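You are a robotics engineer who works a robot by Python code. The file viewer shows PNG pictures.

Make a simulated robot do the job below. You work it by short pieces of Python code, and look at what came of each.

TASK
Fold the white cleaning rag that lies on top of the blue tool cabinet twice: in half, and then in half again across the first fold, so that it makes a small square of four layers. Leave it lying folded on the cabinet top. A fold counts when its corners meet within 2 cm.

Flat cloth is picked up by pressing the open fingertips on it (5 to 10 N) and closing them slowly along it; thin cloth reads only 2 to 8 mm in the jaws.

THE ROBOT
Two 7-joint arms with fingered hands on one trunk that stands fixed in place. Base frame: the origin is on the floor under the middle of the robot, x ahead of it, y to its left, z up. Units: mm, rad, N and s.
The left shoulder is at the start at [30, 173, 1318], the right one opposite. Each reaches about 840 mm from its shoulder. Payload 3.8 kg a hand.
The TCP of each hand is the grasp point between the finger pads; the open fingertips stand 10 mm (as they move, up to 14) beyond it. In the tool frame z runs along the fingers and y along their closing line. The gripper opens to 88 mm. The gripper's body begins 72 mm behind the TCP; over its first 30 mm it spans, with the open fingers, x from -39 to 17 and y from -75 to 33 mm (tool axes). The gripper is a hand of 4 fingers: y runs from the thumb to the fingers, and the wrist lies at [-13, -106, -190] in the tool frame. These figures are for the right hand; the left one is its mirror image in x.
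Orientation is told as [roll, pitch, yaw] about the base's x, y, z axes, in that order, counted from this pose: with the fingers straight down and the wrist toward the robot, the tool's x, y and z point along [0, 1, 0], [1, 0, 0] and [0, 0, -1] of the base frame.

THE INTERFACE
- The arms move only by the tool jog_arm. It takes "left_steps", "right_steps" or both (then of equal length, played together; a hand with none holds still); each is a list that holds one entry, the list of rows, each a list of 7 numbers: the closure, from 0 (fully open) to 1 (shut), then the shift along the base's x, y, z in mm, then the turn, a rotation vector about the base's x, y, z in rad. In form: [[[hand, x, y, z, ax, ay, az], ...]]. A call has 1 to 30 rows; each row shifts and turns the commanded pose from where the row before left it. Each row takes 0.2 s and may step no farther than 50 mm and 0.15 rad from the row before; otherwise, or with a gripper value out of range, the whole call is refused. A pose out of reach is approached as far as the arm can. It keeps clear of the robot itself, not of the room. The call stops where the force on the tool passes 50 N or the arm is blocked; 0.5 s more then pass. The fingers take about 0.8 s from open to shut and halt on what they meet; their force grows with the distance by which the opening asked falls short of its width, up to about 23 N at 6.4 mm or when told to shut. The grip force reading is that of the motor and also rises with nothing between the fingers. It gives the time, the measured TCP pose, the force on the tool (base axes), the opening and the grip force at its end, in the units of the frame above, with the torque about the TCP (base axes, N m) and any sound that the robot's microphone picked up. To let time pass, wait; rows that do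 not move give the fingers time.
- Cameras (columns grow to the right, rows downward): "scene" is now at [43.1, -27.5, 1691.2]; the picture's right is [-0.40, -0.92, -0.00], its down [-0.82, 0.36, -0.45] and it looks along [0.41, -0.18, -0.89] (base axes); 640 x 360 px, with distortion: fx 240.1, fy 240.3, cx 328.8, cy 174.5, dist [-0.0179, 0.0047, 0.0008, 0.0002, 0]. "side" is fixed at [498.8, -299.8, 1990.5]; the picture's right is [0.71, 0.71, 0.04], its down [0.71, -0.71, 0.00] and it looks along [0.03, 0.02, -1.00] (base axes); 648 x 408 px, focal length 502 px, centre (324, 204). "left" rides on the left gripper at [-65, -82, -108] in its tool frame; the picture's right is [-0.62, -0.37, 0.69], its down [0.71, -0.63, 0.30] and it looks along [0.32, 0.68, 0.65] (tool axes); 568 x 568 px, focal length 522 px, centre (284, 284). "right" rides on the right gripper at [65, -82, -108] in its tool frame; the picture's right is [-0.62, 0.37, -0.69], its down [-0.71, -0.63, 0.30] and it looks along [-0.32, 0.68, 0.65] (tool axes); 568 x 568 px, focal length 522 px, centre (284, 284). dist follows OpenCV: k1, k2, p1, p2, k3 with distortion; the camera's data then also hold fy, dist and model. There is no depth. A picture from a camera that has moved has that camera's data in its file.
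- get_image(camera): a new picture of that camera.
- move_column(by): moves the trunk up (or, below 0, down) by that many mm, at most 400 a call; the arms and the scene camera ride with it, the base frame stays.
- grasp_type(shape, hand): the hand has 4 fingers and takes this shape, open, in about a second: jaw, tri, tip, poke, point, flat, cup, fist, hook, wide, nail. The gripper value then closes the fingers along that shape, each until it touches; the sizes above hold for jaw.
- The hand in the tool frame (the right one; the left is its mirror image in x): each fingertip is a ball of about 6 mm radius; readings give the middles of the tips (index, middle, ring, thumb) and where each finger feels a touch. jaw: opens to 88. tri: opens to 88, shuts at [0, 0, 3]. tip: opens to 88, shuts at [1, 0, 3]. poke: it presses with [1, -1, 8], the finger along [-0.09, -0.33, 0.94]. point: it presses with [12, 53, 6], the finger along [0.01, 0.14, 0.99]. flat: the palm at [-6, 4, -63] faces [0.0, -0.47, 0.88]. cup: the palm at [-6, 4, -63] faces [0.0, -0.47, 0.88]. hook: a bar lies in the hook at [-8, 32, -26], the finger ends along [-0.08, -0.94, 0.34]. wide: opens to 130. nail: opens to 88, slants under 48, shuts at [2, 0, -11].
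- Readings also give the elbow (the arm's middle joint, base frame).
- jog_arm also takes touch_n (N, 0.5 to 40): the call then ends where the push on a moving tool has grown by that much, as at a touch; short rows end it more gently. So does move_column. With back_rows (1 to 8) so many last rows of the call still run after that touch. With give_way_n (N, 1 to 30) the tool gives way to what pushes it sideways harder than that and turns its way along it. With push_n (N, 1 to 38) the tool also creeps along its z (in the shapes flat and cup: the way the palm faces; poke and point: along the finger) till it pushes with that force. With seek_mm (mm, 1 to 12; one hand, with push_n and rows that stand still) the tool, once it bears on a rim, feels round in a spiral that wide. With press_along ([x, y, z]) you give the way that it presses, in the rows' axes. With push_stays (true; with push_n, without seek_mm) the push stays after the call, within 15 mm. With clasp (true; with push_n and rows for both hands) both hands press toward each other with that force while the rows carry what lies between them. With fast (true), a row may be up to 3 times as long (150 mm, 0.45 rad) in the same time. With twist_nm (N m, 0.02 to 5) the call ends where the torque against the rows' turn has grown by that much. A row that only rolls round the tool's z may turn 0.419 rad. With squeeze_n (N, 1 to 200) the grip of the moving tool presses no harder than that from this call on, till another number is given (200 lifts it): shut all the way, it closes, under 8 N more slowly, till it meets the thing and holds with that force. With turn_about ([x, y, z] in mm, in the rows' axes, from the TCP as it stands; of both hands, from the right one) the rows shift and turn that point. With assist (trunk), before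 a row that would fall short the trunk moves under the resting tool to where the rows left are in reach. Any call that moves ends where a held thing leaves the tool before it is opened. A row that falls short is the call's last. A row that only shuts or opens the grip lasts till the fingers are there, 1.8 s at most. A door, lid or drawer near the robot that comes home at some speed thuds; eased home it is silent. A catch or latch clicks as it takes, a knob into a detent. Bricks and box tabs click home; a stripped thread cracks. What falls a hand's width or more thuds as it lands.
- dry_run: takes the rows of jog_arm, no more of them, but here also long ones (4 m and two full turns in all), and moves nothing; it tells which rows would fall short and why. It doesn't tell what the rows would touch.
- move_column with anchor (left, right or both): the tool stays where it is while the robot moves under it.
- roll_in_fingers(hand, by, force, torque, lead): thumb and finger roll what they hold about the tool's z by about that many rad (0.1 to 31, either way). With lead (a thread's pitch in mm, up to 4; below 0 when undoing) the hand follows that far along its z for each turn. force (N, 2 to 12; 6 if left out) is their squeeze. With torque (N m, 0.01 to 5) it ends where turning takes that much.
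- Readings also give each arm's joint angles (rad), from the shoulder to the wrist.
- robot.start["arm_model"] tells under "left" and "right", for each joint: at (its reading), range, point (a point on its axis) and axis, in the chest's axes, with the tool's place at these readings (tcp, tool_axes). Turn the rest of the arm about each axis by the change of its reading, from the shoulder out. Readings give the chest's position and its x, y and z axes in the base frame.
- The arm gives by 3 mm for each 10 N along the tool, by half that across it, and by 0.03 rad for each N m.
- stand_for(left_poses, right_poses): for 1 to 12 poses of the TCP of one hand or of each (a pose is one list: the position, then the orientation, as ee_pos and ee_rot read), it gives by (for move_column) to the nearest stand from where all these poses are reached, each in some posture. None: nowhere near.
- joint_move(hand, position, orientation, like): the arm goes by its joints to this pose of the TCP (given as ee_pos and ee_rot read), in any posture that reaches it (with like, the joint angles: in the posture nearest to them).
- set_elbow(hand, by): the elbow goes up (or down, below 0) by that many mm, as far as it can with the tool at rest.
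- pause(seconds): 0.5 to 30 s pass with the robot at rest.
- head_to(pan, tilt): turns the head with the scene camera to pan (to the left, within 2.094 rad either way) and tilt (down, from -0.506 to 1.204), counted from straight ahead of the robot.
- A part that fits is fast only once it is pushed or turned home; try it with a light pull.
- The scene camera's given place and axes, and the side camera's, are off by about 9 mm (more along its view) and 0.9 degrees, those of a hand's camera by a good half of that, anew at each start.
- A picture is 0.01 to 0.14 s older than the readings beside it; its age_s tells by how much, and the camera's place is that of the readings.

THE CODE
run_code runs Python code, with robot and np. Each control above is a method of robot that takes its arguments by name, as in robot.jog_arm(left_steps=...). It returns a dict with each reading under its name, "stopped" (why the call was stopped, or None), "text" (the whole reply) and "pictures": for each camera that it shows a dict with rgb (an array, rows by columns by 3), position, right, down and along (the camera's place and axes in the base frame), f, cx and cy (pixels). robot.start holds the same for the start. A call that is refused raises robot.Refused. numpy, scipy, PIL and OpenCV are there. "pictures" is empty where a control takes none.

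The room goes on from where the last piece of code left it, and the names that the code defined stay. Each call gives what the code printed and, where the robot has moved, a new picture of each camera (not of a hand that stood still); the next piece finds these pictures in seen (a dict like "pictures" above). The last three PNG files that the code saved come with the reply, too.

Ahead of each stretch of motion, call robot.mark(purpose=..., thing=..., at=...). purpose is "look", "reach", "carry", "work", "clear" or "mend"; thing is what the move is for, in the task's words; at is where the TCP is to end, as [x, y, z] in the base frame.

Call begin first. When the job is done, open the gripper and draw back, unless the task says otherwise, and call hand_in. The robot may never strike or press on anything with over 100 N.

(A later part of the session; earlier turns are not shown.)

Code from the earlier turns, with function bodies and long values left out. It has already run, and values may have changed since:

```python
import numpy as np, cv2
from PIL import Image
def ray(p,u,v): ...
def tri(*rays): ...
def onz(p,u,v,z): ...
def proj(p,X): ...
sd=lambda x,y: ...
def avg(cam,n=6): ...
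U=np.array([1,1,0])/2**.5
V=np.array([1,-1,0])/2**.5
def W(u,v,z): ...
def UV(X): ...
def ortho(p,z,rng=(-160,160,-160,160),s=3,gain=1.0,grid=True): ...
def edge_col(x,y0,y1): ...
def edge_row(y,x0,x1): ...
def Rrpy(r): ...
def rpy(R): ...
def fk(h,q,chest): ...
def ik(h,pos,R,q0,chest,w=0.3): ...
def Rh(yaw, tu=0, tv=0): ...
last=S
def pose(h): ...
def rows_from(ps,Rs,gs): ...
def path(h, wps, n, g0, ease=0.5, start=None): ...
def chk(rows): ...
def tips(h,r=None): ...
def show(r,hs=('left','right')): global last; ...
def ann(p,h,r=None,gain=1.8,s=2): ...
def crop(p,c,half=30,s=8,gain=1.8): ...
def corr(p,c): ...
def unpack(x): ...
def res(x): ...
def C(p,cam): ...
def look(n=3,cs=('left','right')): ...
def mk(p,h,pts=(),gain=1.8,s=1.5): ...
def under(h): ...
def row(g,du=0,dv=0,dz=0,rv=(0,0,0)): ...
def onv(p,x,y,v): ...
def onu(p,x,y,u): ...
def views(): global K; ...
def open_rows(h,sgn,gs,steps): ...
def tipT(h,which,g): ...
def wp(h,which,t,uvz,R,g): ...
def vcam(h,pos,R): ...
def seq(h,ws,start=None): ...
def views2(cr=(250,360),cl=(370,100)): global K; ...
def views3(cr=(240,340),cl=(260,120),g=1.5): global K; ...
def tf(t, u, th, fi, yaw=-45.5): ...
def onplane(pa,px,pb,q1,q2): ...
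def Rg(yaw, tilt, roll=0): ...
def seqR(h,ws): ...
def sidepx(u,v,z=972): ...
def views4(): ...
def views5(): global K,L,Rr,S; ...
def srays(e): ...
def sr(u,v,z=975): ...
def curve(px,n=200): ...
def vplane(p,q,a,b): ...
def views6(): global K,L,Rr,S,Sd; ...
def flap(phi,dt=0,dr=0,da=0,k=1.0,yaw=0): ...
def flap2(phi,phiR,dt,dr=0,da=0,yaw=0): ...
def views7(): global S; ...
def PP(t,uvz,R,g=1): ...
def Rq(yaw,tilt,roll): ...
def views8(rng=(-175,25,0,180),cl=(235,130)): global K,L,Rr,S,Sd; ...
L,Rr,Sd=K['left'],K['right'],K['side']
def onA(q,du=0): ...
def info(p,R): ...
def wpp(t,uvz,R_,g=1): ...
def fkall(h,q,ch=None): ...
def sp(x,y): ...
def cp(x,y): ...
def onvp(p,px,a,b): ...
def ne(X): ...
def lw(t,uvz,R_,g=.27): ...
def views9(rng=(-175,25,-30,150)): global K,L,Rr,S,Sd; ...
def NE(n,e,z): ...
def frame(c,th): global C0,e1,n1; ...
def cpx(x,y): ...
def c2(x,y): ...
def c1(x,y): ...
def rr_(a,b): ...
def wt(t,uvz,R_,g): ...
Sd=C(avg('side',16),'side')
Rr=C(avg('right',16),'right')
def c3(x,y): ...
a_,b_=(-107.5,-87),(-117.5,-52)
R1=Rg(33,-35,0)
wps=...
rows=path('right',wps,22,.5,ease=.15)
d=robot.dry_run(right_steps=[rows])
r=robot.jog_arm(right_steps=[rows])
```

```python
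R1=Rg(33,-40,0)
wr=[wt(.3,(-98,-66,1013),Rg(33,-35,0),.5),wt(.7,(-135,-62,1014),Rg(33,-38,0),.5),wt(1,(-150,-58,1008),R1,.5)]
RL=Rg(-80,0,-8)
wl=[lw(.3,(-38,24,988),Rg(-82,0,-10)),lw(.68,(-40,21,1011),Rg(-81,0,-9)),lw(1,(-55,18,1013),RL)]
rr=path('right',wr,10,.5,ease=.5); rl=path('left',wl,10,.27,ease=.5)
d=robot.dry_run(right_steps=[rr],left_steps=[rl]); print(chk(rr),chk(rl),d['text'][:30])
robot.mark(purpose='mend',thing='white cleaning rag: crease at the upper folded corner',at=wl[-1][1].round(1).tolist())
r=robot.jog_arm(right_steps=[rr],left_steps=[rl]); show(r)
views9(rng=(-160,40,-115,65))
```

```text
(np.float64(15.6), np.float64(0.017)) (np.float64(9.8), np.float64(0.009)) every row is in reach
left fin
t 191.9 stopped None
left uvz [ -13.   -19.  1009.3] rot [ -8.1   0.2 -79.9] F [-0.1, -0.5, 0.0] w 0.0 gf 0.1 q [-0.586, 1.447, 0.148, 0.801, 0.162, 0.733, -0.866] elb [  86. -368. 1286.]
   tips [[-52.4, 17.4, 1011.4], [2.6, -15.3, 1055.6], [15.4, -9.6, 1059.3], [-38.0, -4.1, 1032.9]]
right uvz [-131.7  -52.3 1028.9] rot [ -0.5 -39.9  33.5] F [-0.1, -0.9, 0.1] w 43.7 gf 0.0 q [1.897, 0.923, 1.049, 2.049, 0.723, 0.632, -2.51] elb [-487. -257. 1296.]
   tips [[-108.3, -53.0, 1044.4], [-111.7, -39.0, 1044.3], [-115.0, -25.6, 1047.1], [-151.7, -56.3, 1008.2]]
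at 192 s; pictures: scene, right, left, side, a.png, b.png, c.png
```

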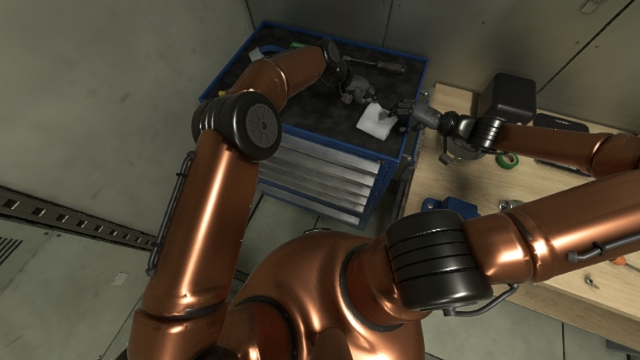

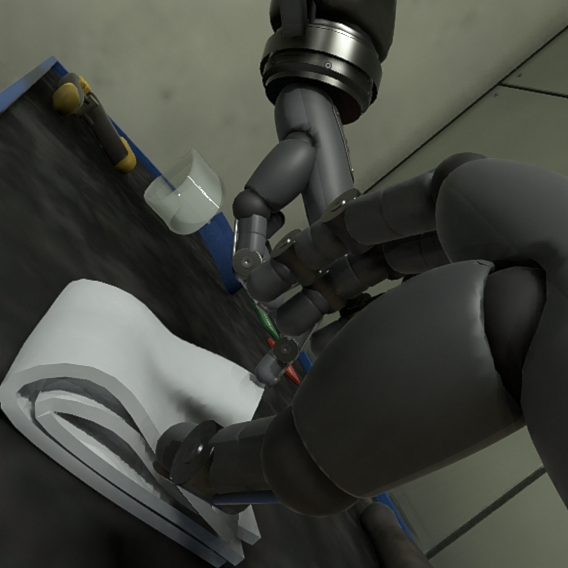

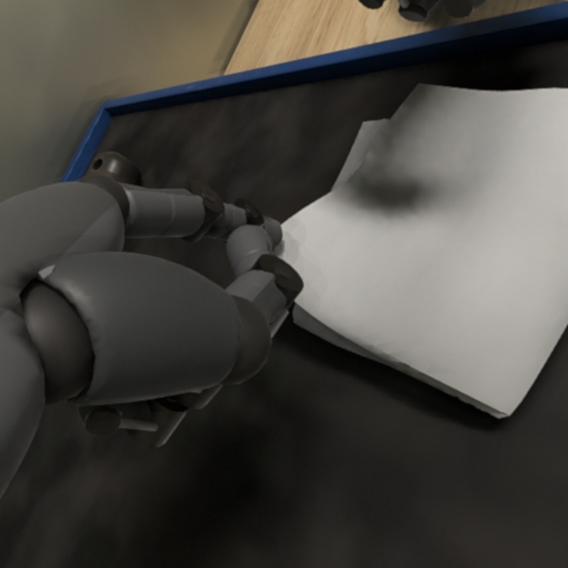

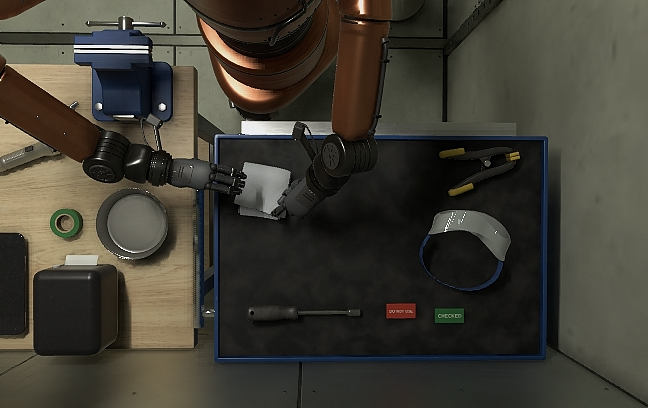

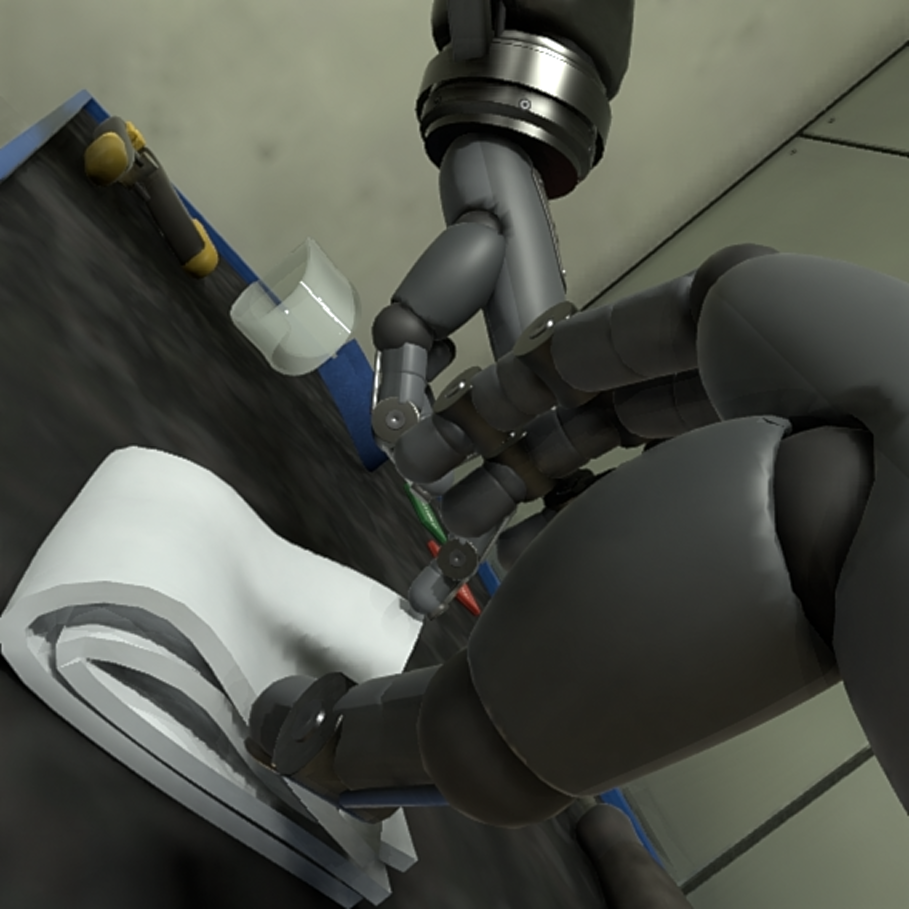

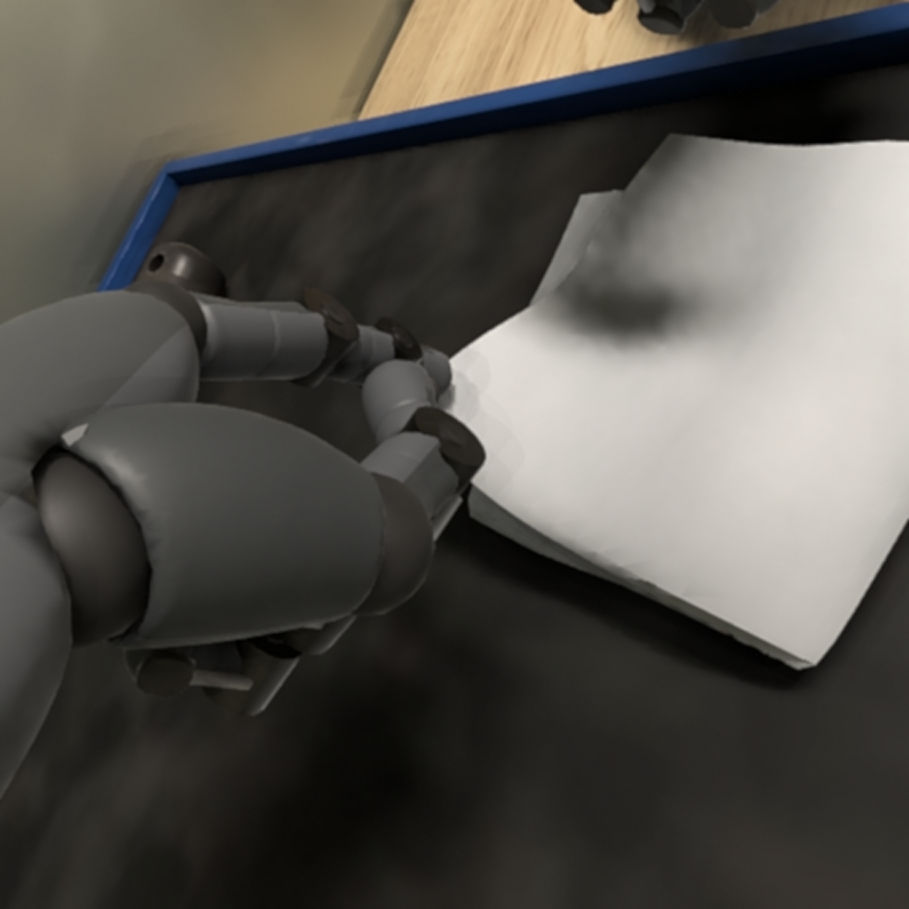

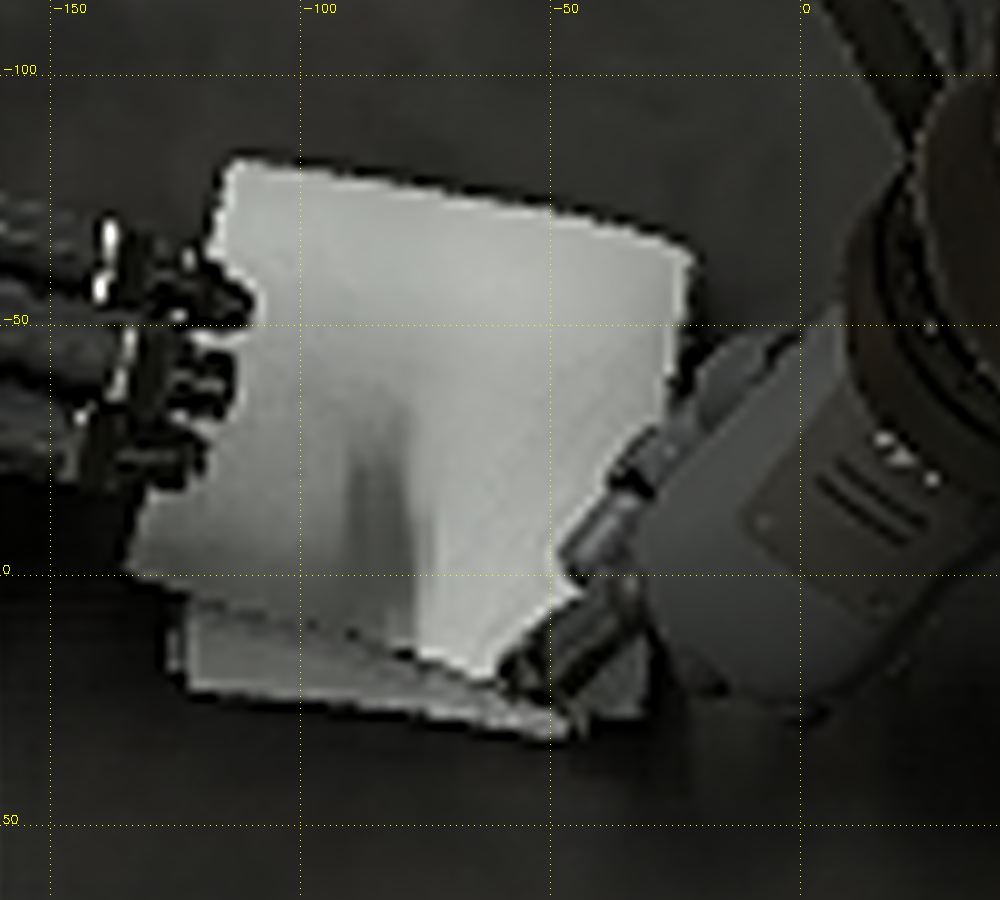

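```python
Sd=C(avg('side',16),'side'); Rr=C(avg('right',16),'right')
Image.fromarray(crop(Rr,(255,385),45,11,1.3)).save('a.png')
Image.fromarray(ortho(Sd,995,rng=(-100,-10,-20,45),s=12,gain=1.3)).save('c.png')
print(proj(Rr,tips('left')[0]))
for x,y in ((424,620),(415,645),(405,668)):
    o,d=ray(Rr,x/1.6,y/1.6); print([UV(o+d*((v-UV(o)[1])/(d@V))).round(1).tolist() for v in (12,16,20,24,28,32)])
```

```text
[266.92701771 371.24702147]
[[-67.6, 12.0, 1009.4], [-62.6, 16.0, 1008.0], [-57.6, 20.0, 1006.6], [-52.7, 24.0, 1005.2], [-47.7, 28.0, 1003.7], [-42.7, 32.0, 1002.3]]
[[-73.5, 12.0, 1004.4], [-68.7, 16.0, 1002.8], [-63.9, 20.0, 1001.3], [-59.1, 24.0, 999.7], [-54.3, 28.0, 998.1], [-49.5, 32.0, 996.6]]
[[-78.4, 12.0, 999.5], [-73.7, 16.0, 997.8], [-69.0, 20.0, 996.1], [-64.3, 24.0, 994.4], [-59.7, 28.0, 992.7], [-55.0, 32.0, 991.0]]
at 192 s; pictures: a.png, c.png
```

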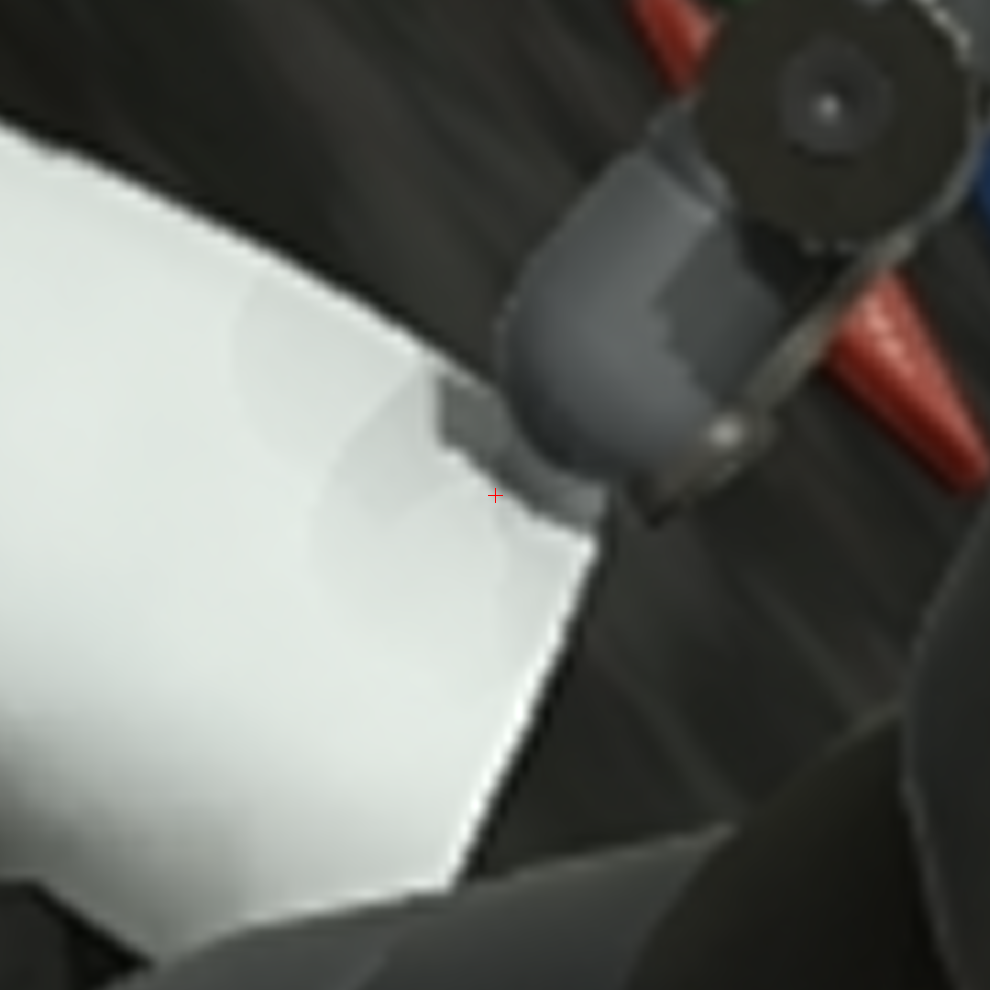

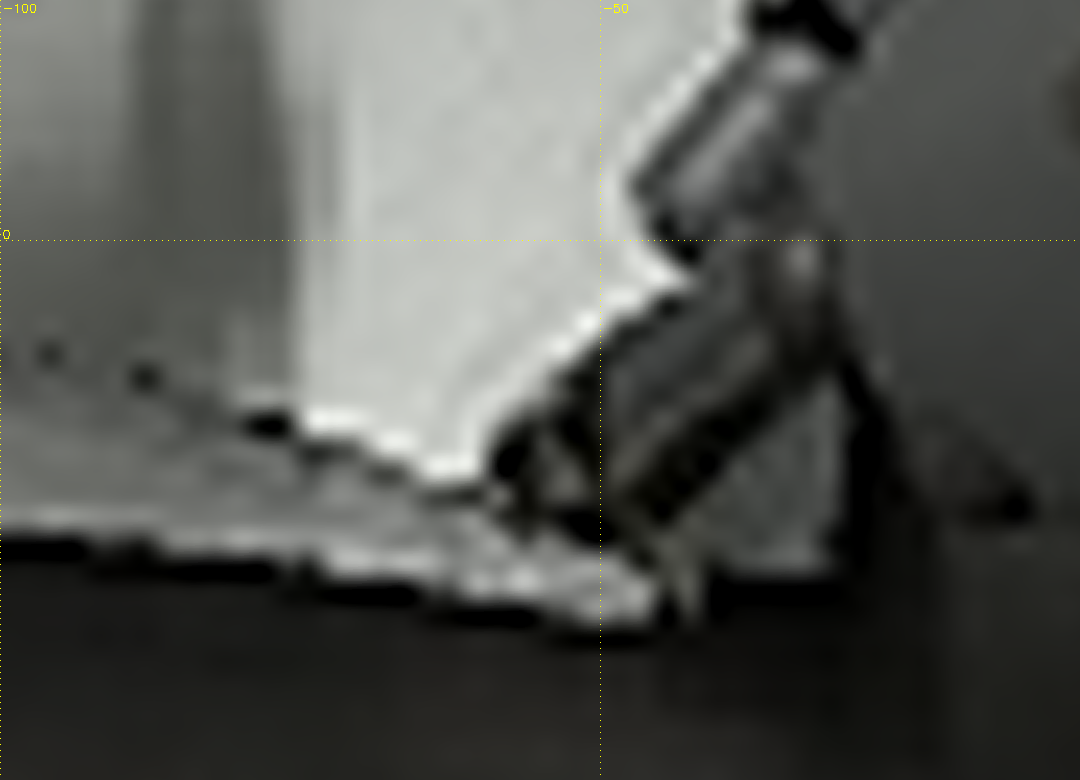

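```python
RL=Rg(-80,0,-8)
wl=[lw(.12,(-55,15,1010.5),RL),lw(.32,(-54.5,15,1004.5),RL),lw(.65,(-44,17.5,1001.5),RL),lw(1,(-33,20,996),Rg(-79,-1,-7))]
rl=path('left',wl,14,.27,ease=.2)
d=robot.dry_run(left_steps=[rl]); print(chk(rl),d['text'][:30])
robot.mark(purpose='mend',thing='white cleaning rag: roll the first crease back out',at=wl[-1][1].round(1).tolist())
r=robot.jog_arm(left_steps=[rl]); show(r)
views9(rng=(-160,40,-115,65))
```

```text
(np.float64(3.4), np.float64(0.007)) every row is in reach
left fin
t 194.9 stopped None
left uvz [  7.4 -19.1 993.8] rot [ -6.9  -1.1 -79.4] F [-0.5, -0.4, -0.2] w 0.0 gf 0.1 q [-0.532, 1.452, 0.169, 0.836, 0.161, 0.675, -0.93] elb [ 102. -370. 1279.]
   tips [[-31.7, 17.5, 996.9], [22.8, -17.1, 1040.2], [35.7, -11.6, 1044.2], [-17.6, -4.8, 1017.8]]
right uvz [-131.4  -52.3 1028.9] rot [ -0.5 -39.8  33.4] F [0.6, 0.4, 0.0] w 43.7 gf 0.1 q [1.897, 0.923, 1.049, 2.049, 0.723, 0.632, -2.51] elb [-487. -257. 1296.]
   tips [[-108.0, -52.9, 1044.4], [-111.4, -38.9, 1044.2], [-114.7, -25.5, 1047.1], [-151.4, -56.3, 1008.3]]
at 195 s; pictures: scene, left, side, a.png, b.png, c.png
```

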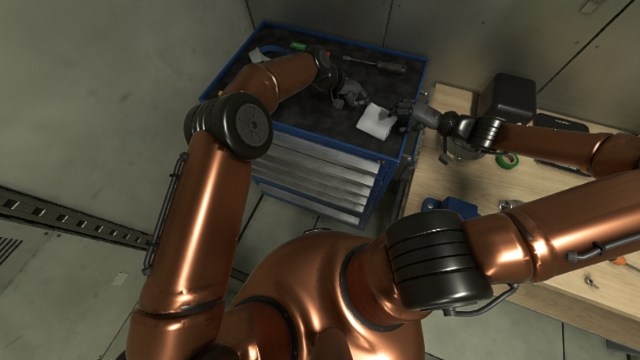

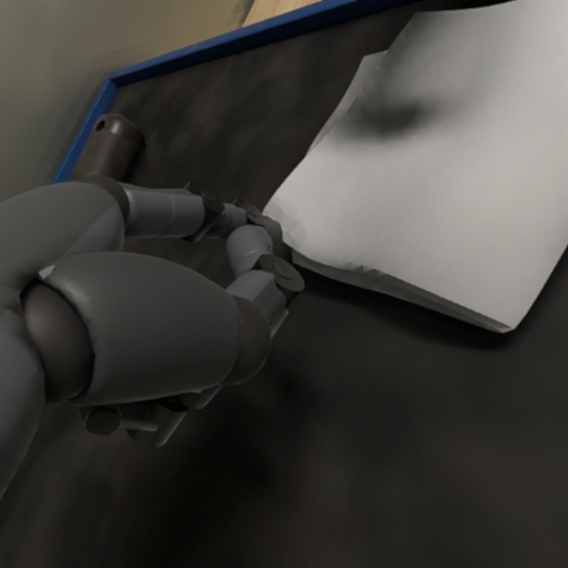

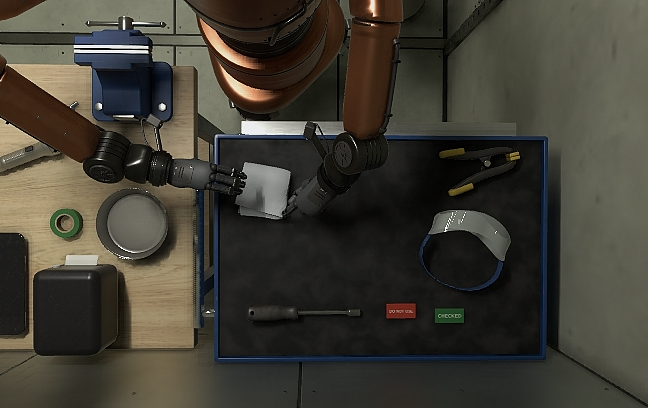

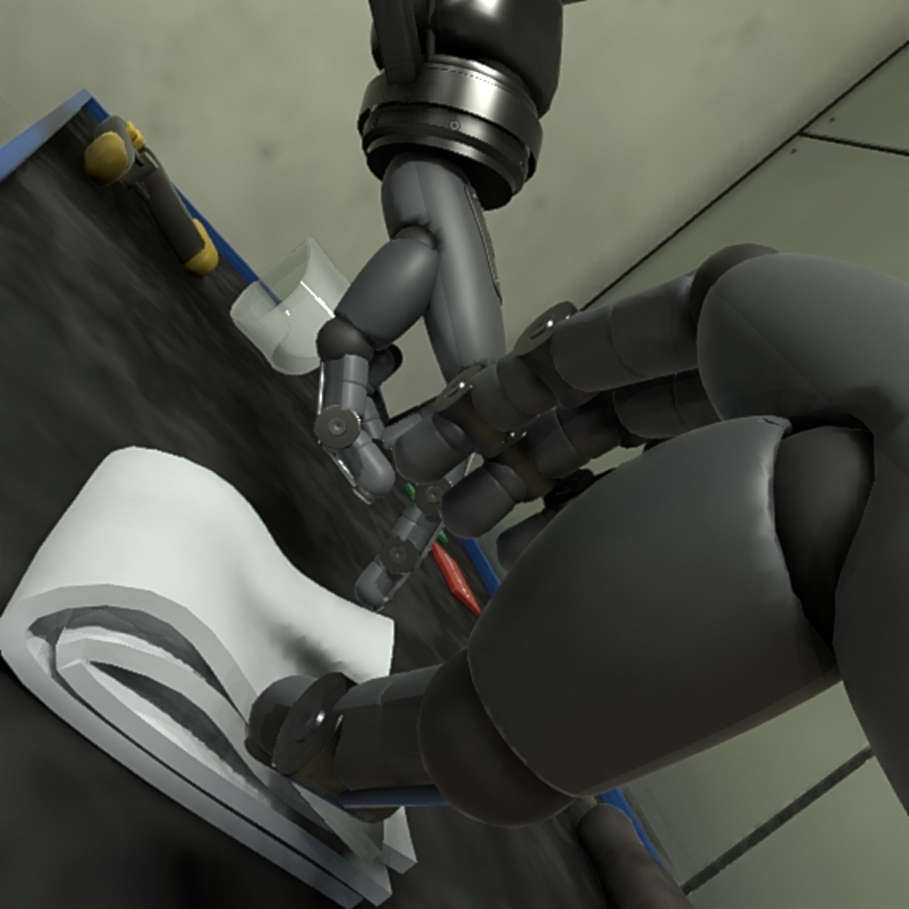

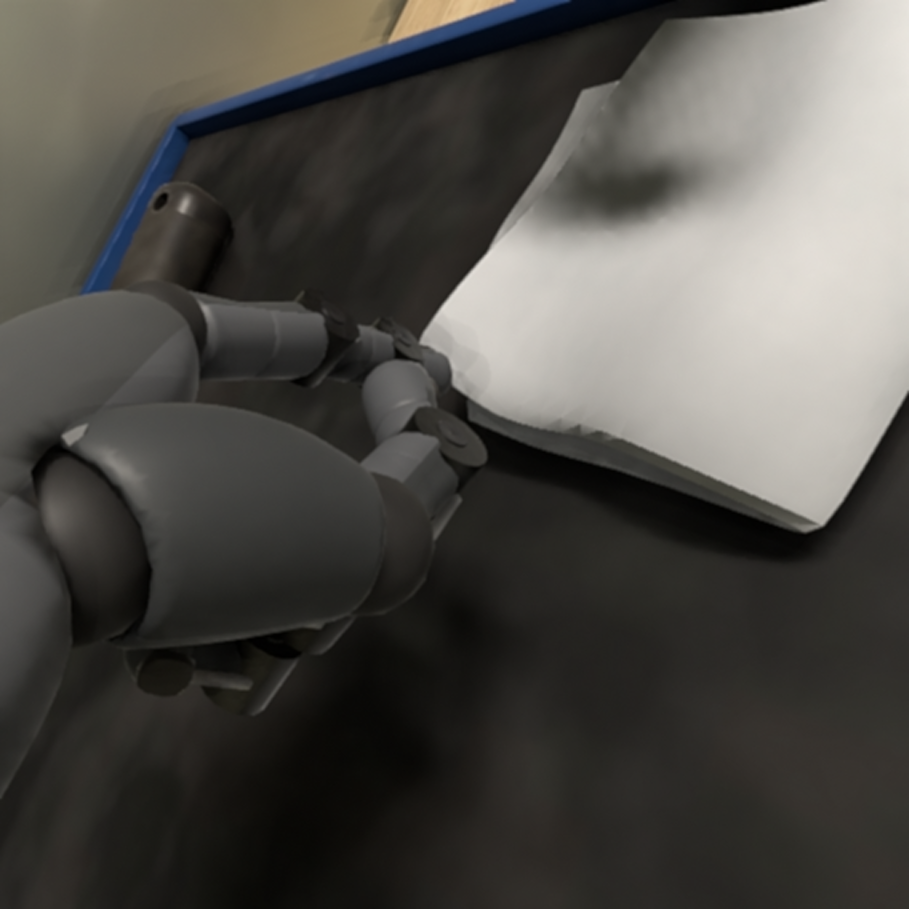

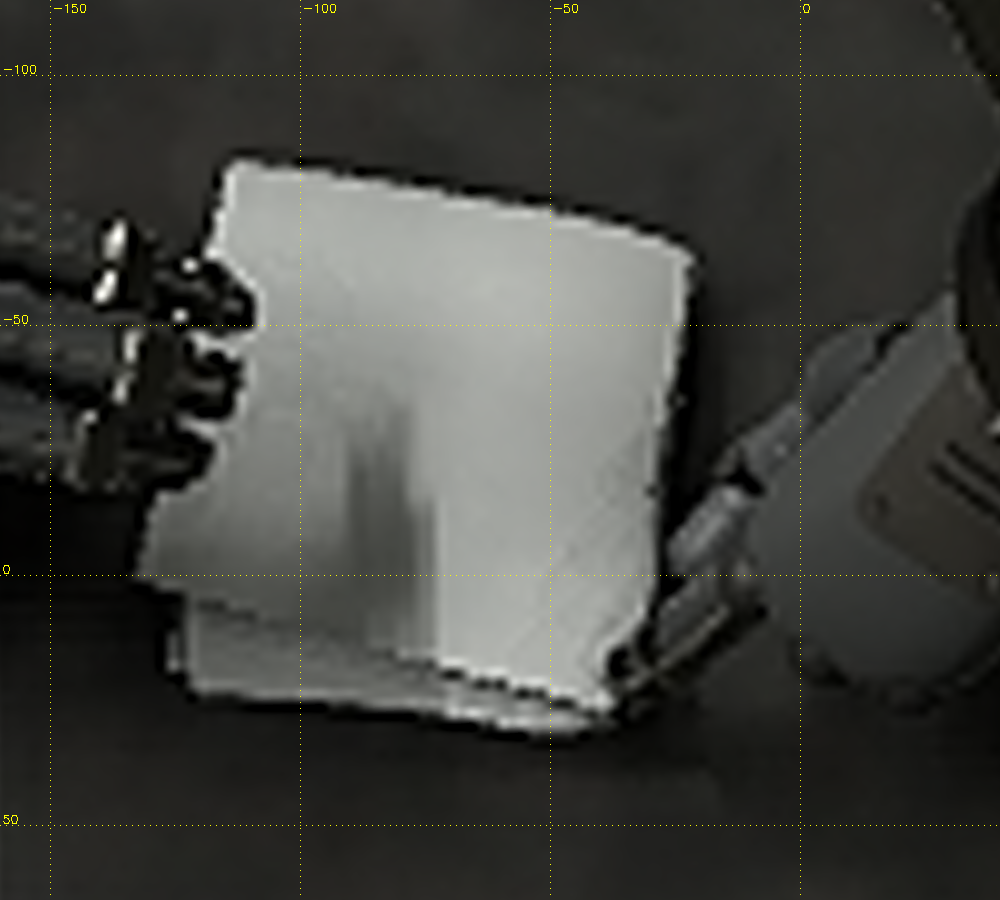

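```python
views9()
print(tips('right')); print(tips('left'))
```

```text
[[ 383.19194384 -358.96750552 1044.39031872]
 [ 390.67531864 -371.28004226 1044.24699781]
 [ 397.8110755  -383.07833198 1047.08272234]
 [ 350.11785779 -387.24909047 1008.26350341]]
[[ 486.9645965  -354.77702126  996.94111003]
 [ 501.04722869 -291.83997697 1040.24258722]
 [ 514.07750645 -286.57705791 1044.16732217]
 [ 481.19525407 -329.07741058 1017.7861262 ]]
at 195 s; pictures: a.png, b.png, c.png
```

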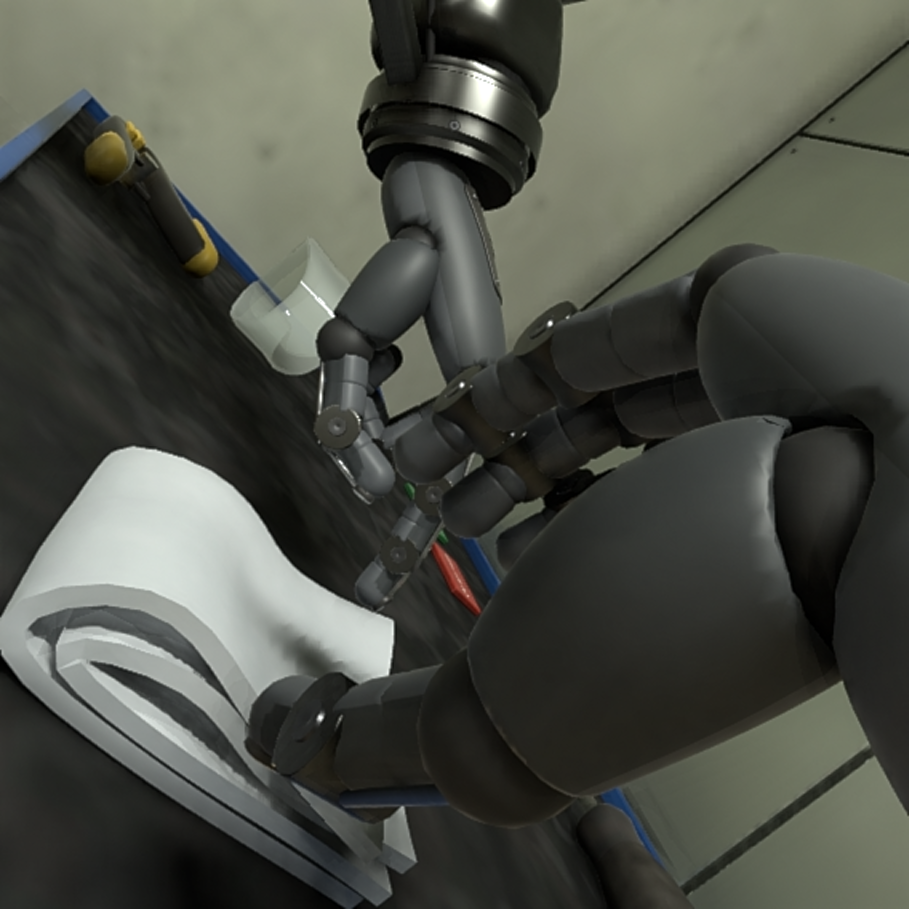

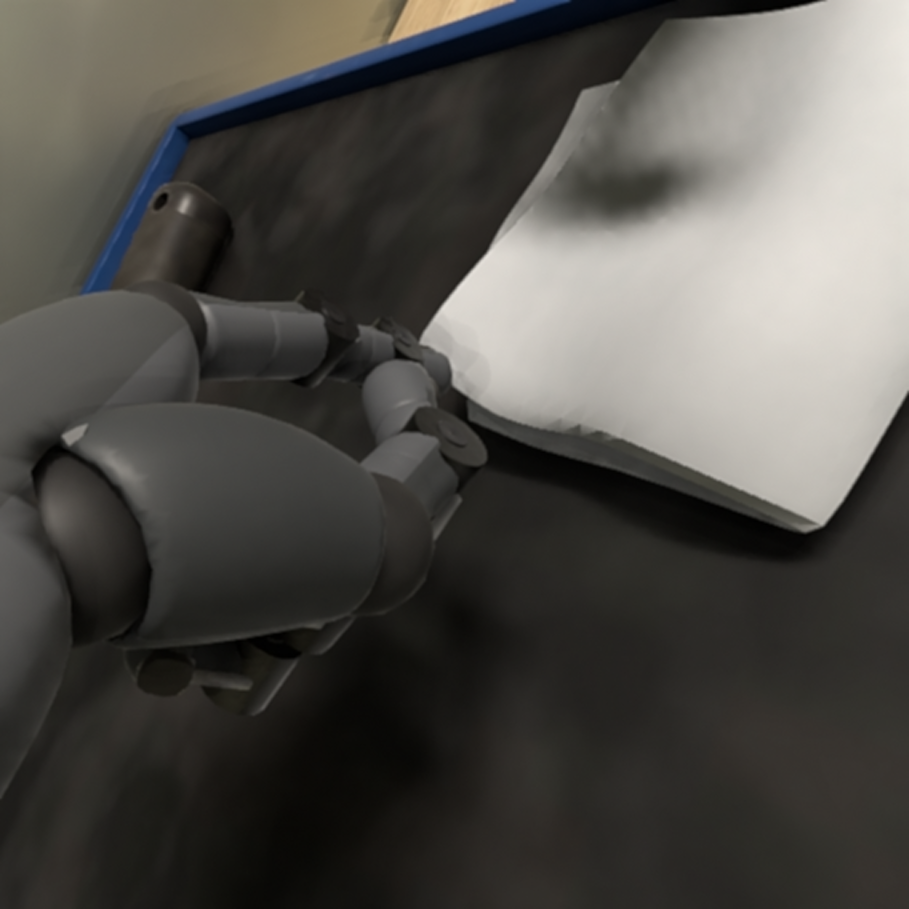

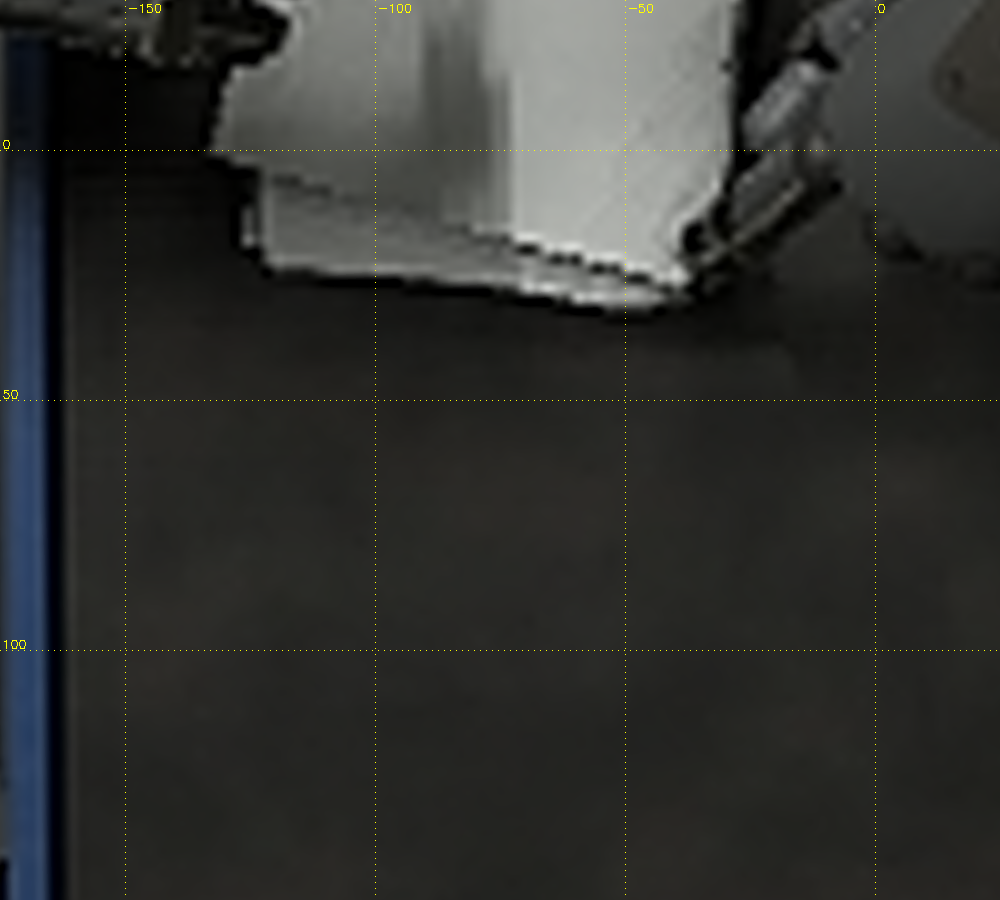

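```python
Image.fromarray(ortho(Sd,978,rng=(-170,10,-110,60),s=5.5,gain=1.15)).save('c.png')
im=Image.fromarray(np.clip(Rr['rgb'].astype(float)*1.5,0,255).astype(np.uint8)).crop((0,330,300,568)).resize((1200,952),Image.BICUBIC); im.save('a.png')
im=Image.fromarray(np.clip(L['rgb'].astype(float)*1.1,0,255).astype(np.uint8)).crop((240,0,568,350)).resize((984,1050),Image.BICUBIC); im.save('b.png')
```

```text
at 195 s; pictures: c.png, a.png, b.png
```

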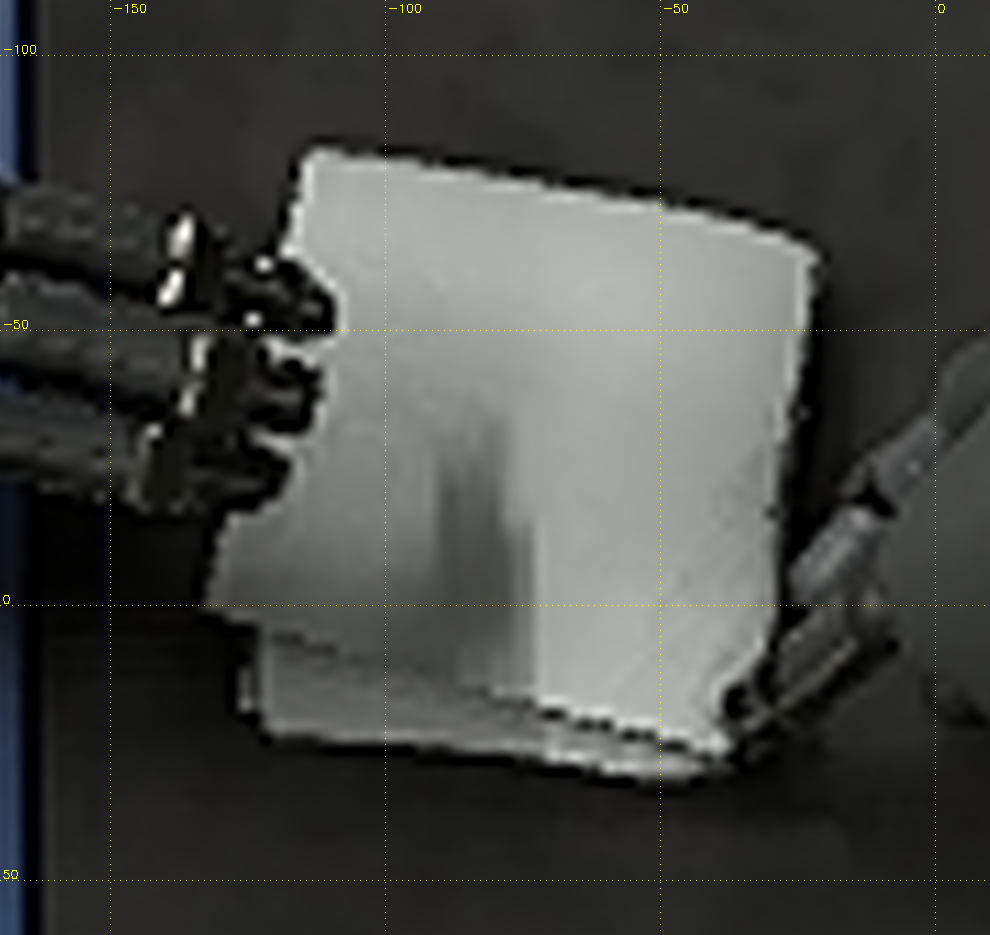

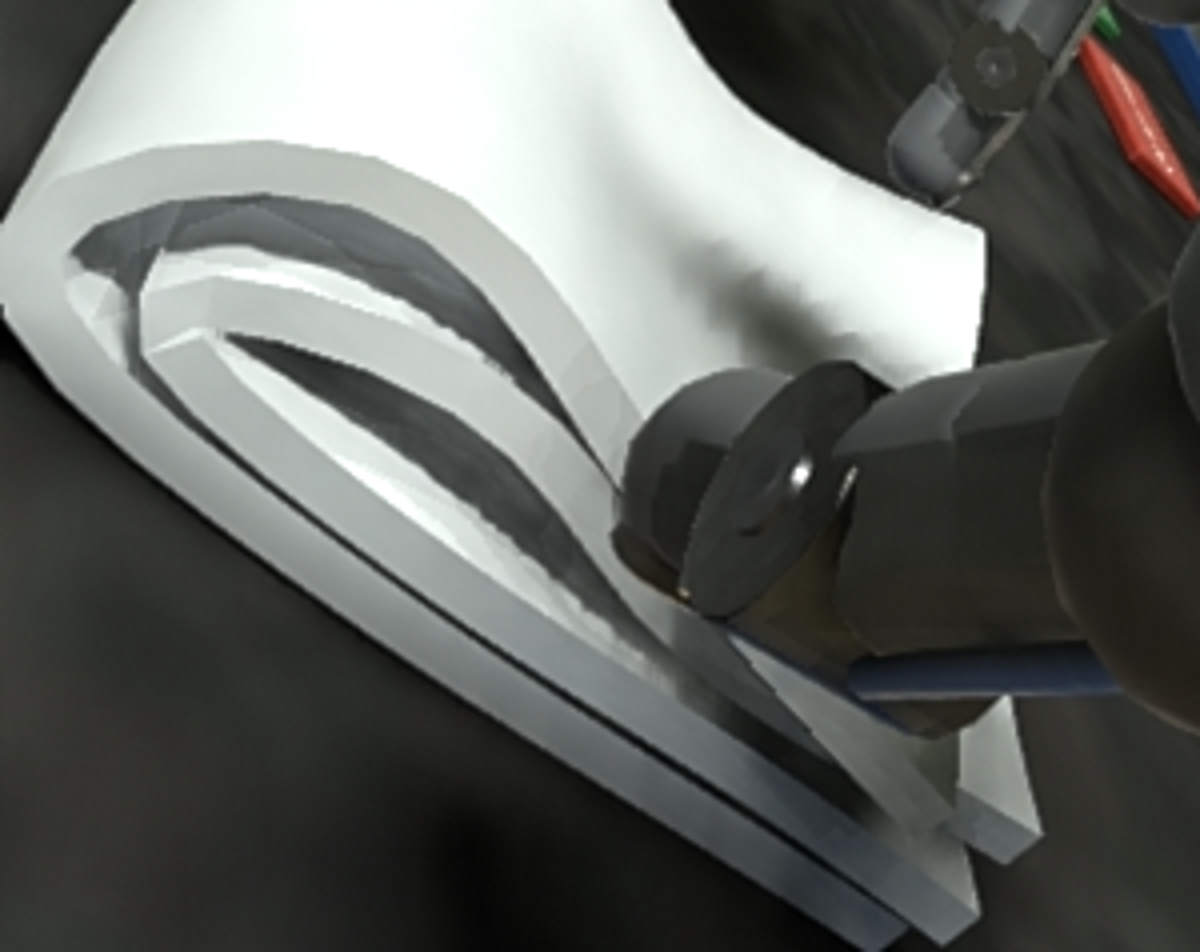

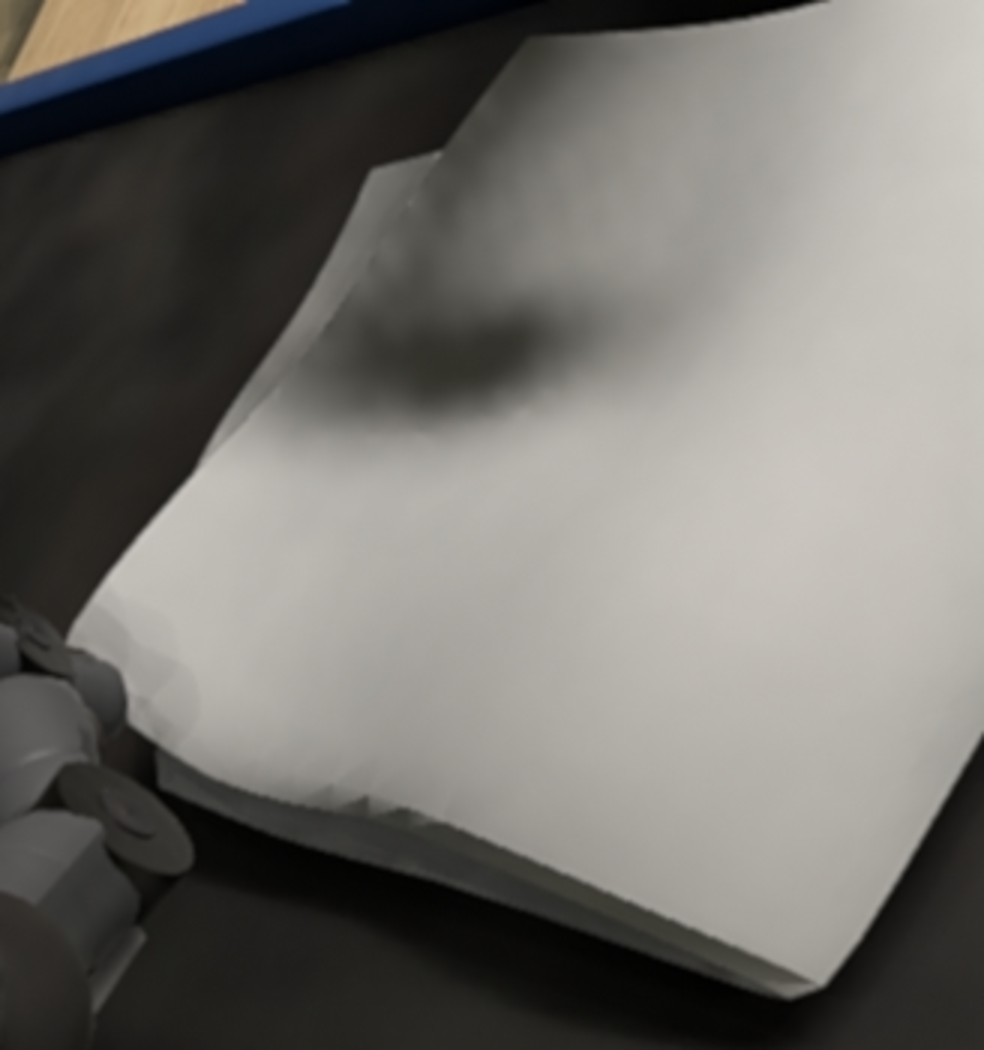

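```python
def zp(x,y): return (x/4,330+y/4)
print('C bottom edge',[UV(onz(Rr,*zp(*p),965.5)).round(1).tolist() for p in [(868,950),(600,770),(400,635),(200,500),(70,400)]])
print('C top edge',[UV(onz(Rr,*zp(*p),969.8)).round(1).tolist() for p in [(905,925),(700,780),(500,640),(300,500)]])
print('D top edge',[UV(onz(Rr,*zp(*p),974.3)).round(1).tolist() for p in [(978,912),(860,820),(700,710),(500,580),(300,430)]])
Ac=tri(ray(Rr,*zp(945,825)),ray(L,415,13.3)); print('A corner',UV(Ac[0]).round(1),Ac[1])
Bc=tri(ray(Rr,*zp(1040,835)),ray(L,363.3,56)); print('B corner',UV(Bc[0]).round(1),Bc[1])
for nm,pp in (('A',(-133,1)),('B',(-122,23))):
    X=tri(ray(L,*((415,13.3) if nm=='A' else (363.3,56))),sr(*pp,978)); print(nm,'left+side',UV(X[0]).round(1),X[1])
a,b=(-134.7,-1),(-114.7,-85)
print('A under',[onvp(Rr,zp(*p),a,b).round(1).tolist() for p in [(915,835),(820,760),(740,660),(620,490),(540,380),(450,270)]])
a,b=(-123.7,21),(-114.7,-75)
print('B under',[onvp(Rr,zp(*p),a,b).round(1).tolist() for p in [(1005,862),(870,800),(700,680),(620,600),(500,450),(400,385)]])
print(pose('right')[0],last['right_fingertips'],last['right_elbow'])
im=Image.fromarray(np.clip(Rr['rgb'].astype(float)*2.2,0,255).astype(np.uint8)).crop((140,450,280,568)).resize((1120,944),Image.BICUBIC); im.save('a.png')
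```

```text
C bottom edge [[-124.2, 16.6, 965.5], [-121.5, -17.3, 965.5], [-119.7, -39.2, 965.5], [-118.1, -58.7, 965.5], [-116.1, -70.5, 965.5]]
C top edge [[-124.6, 16.5, 969.8], [-122.1, -10.1, 969.8], [-120.1, -33.1, 969.8], [-118.3, -53.5, 969.8]]
D top edge [[-124.2, 21.6, 974.3], [-121.9, 5.5, 974.3], [-120.8, -15.0, 974.3], [-120.3, -37.8, 974.3], [-117.9, -57.9, 974.3]]
A corner [-1.321e+02  3.000e-01  9.847e+02] [0.5, 0.5]
B corner [-120.6   22.3  981.1] [0.7, 0.7]
A left+side [-1.324e+02  7.000e-01  9.838e+02] [0.3, 0.3]
B left+side [-121.7   23.   979.5] [0.1, 0.1]
A under [[-134.2, -3.0, 984.3], [-131.7, -13.4, 983.7], [-129.1, -24.3, 985.4], [-125.2, -41.0, 989.0], [-122.7, -51.3, 991.1], [-120.3, -61.7, 992.5]]
B under [[-123.5, 19.3, 979.4], [-122.1, 4.1, 976.5], [-120.1, -17.0, 976.1], [-119.1, -27.9, 977.6], [-117.5, -45.3, 981.6], [-116.6, -54.7, 980.9]]
[ 367.1 -375.9 1028.9] [[5.3, 27.4, 2.6], [-9.1, 26.9, 2.5], [-22.9, 28.3, 0.1], [-0.1, -28.9, 2.8]] [-28.8, -482.6, 1296.0]
at 195 s; pictures: a.png
```

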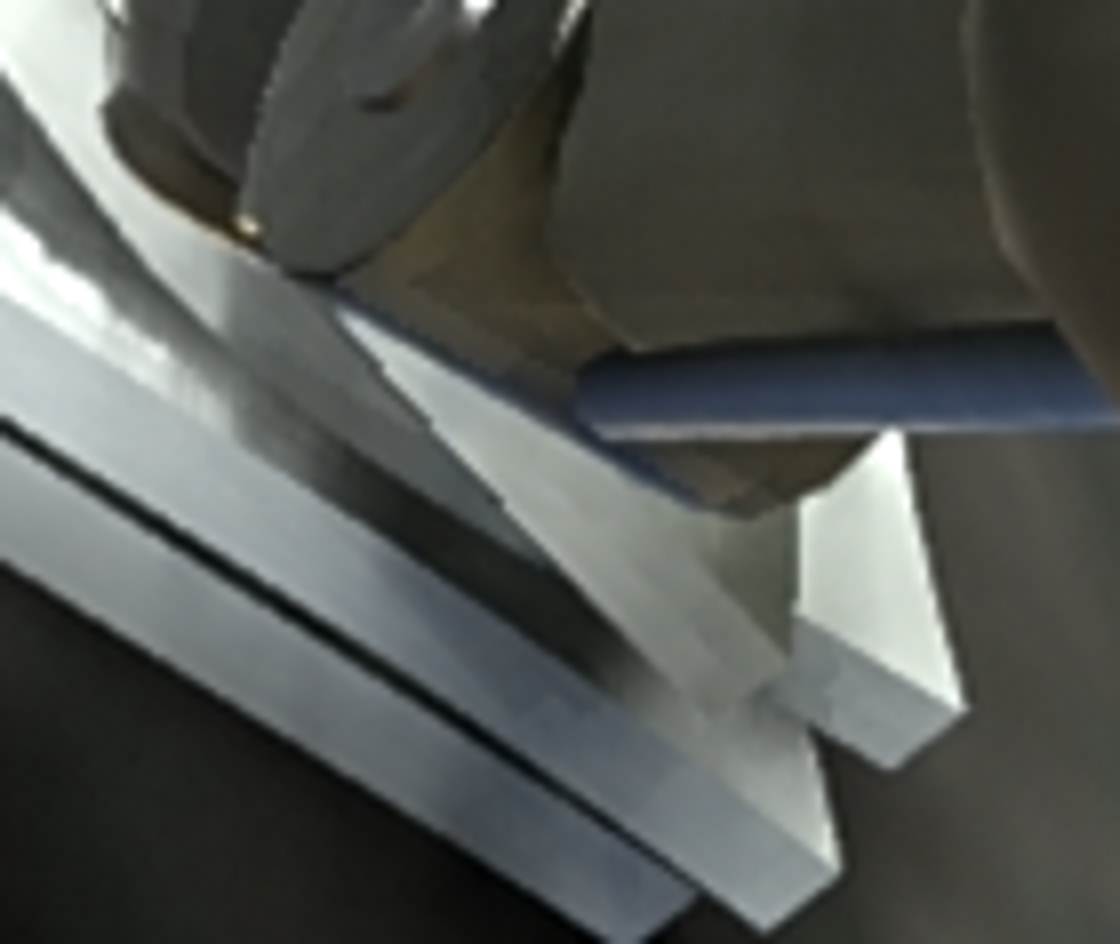

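```python
print('thumb px',proj(Rr,tips('right')[3]),'seen',zp(735,482))
R1=Rg(33.4,-36,0)
wps=[wt(.45,(-147,-32,985),Rg(33.4,-37,0),.5),wt(.72,(-141,-22,973.8),R1,.5),wt(1,(-130.3,-19,973.6),R1,.5)]
rowsR=path('right',wps,12,.5)
pl,Rl=pose('left')
rowsL=path('left',[(1,pl+np.array([0,0,22])+6*U,Rl,.27)],12,.27)
print(chk(rowsR),info(wps[-1][1],R1))
print(robot.dry_run(left_steps=[rowsL],right_steps=[rowsR])['text'])
print(last['left_grip_width'],last['right_grip_width'])
```

```text
thumb px [180.02236074 452.08583033] seen (183.75, 450.5)
(np.float64(7.6), np.float64(0.011)) ('wrist', [-305.0, -42.0, 1084.0], 'cam', [-223.0, -105.0, 1032.0], 'thenar', [-183.0, -30.0, 1012.0])
every row is in reach
left fingertips at the last pose, as now bent (base frame): [[490.0, -350.0, 1018.0], [504.0, -287.0, 1062.0], [517.0, -283.0, 1065.0], [484.0, -324.0, 1040.0]]
right fingertips at the last pose, as now bent (base frame): [[427.0, -368.0, 1007.0], [434.0, -380.0, 1007.0], [441.0, -392.0, 1010.0], [391.0, -397.0, 974.0]]
0.0 43.7
at 195 s; pictures: scene, side
```

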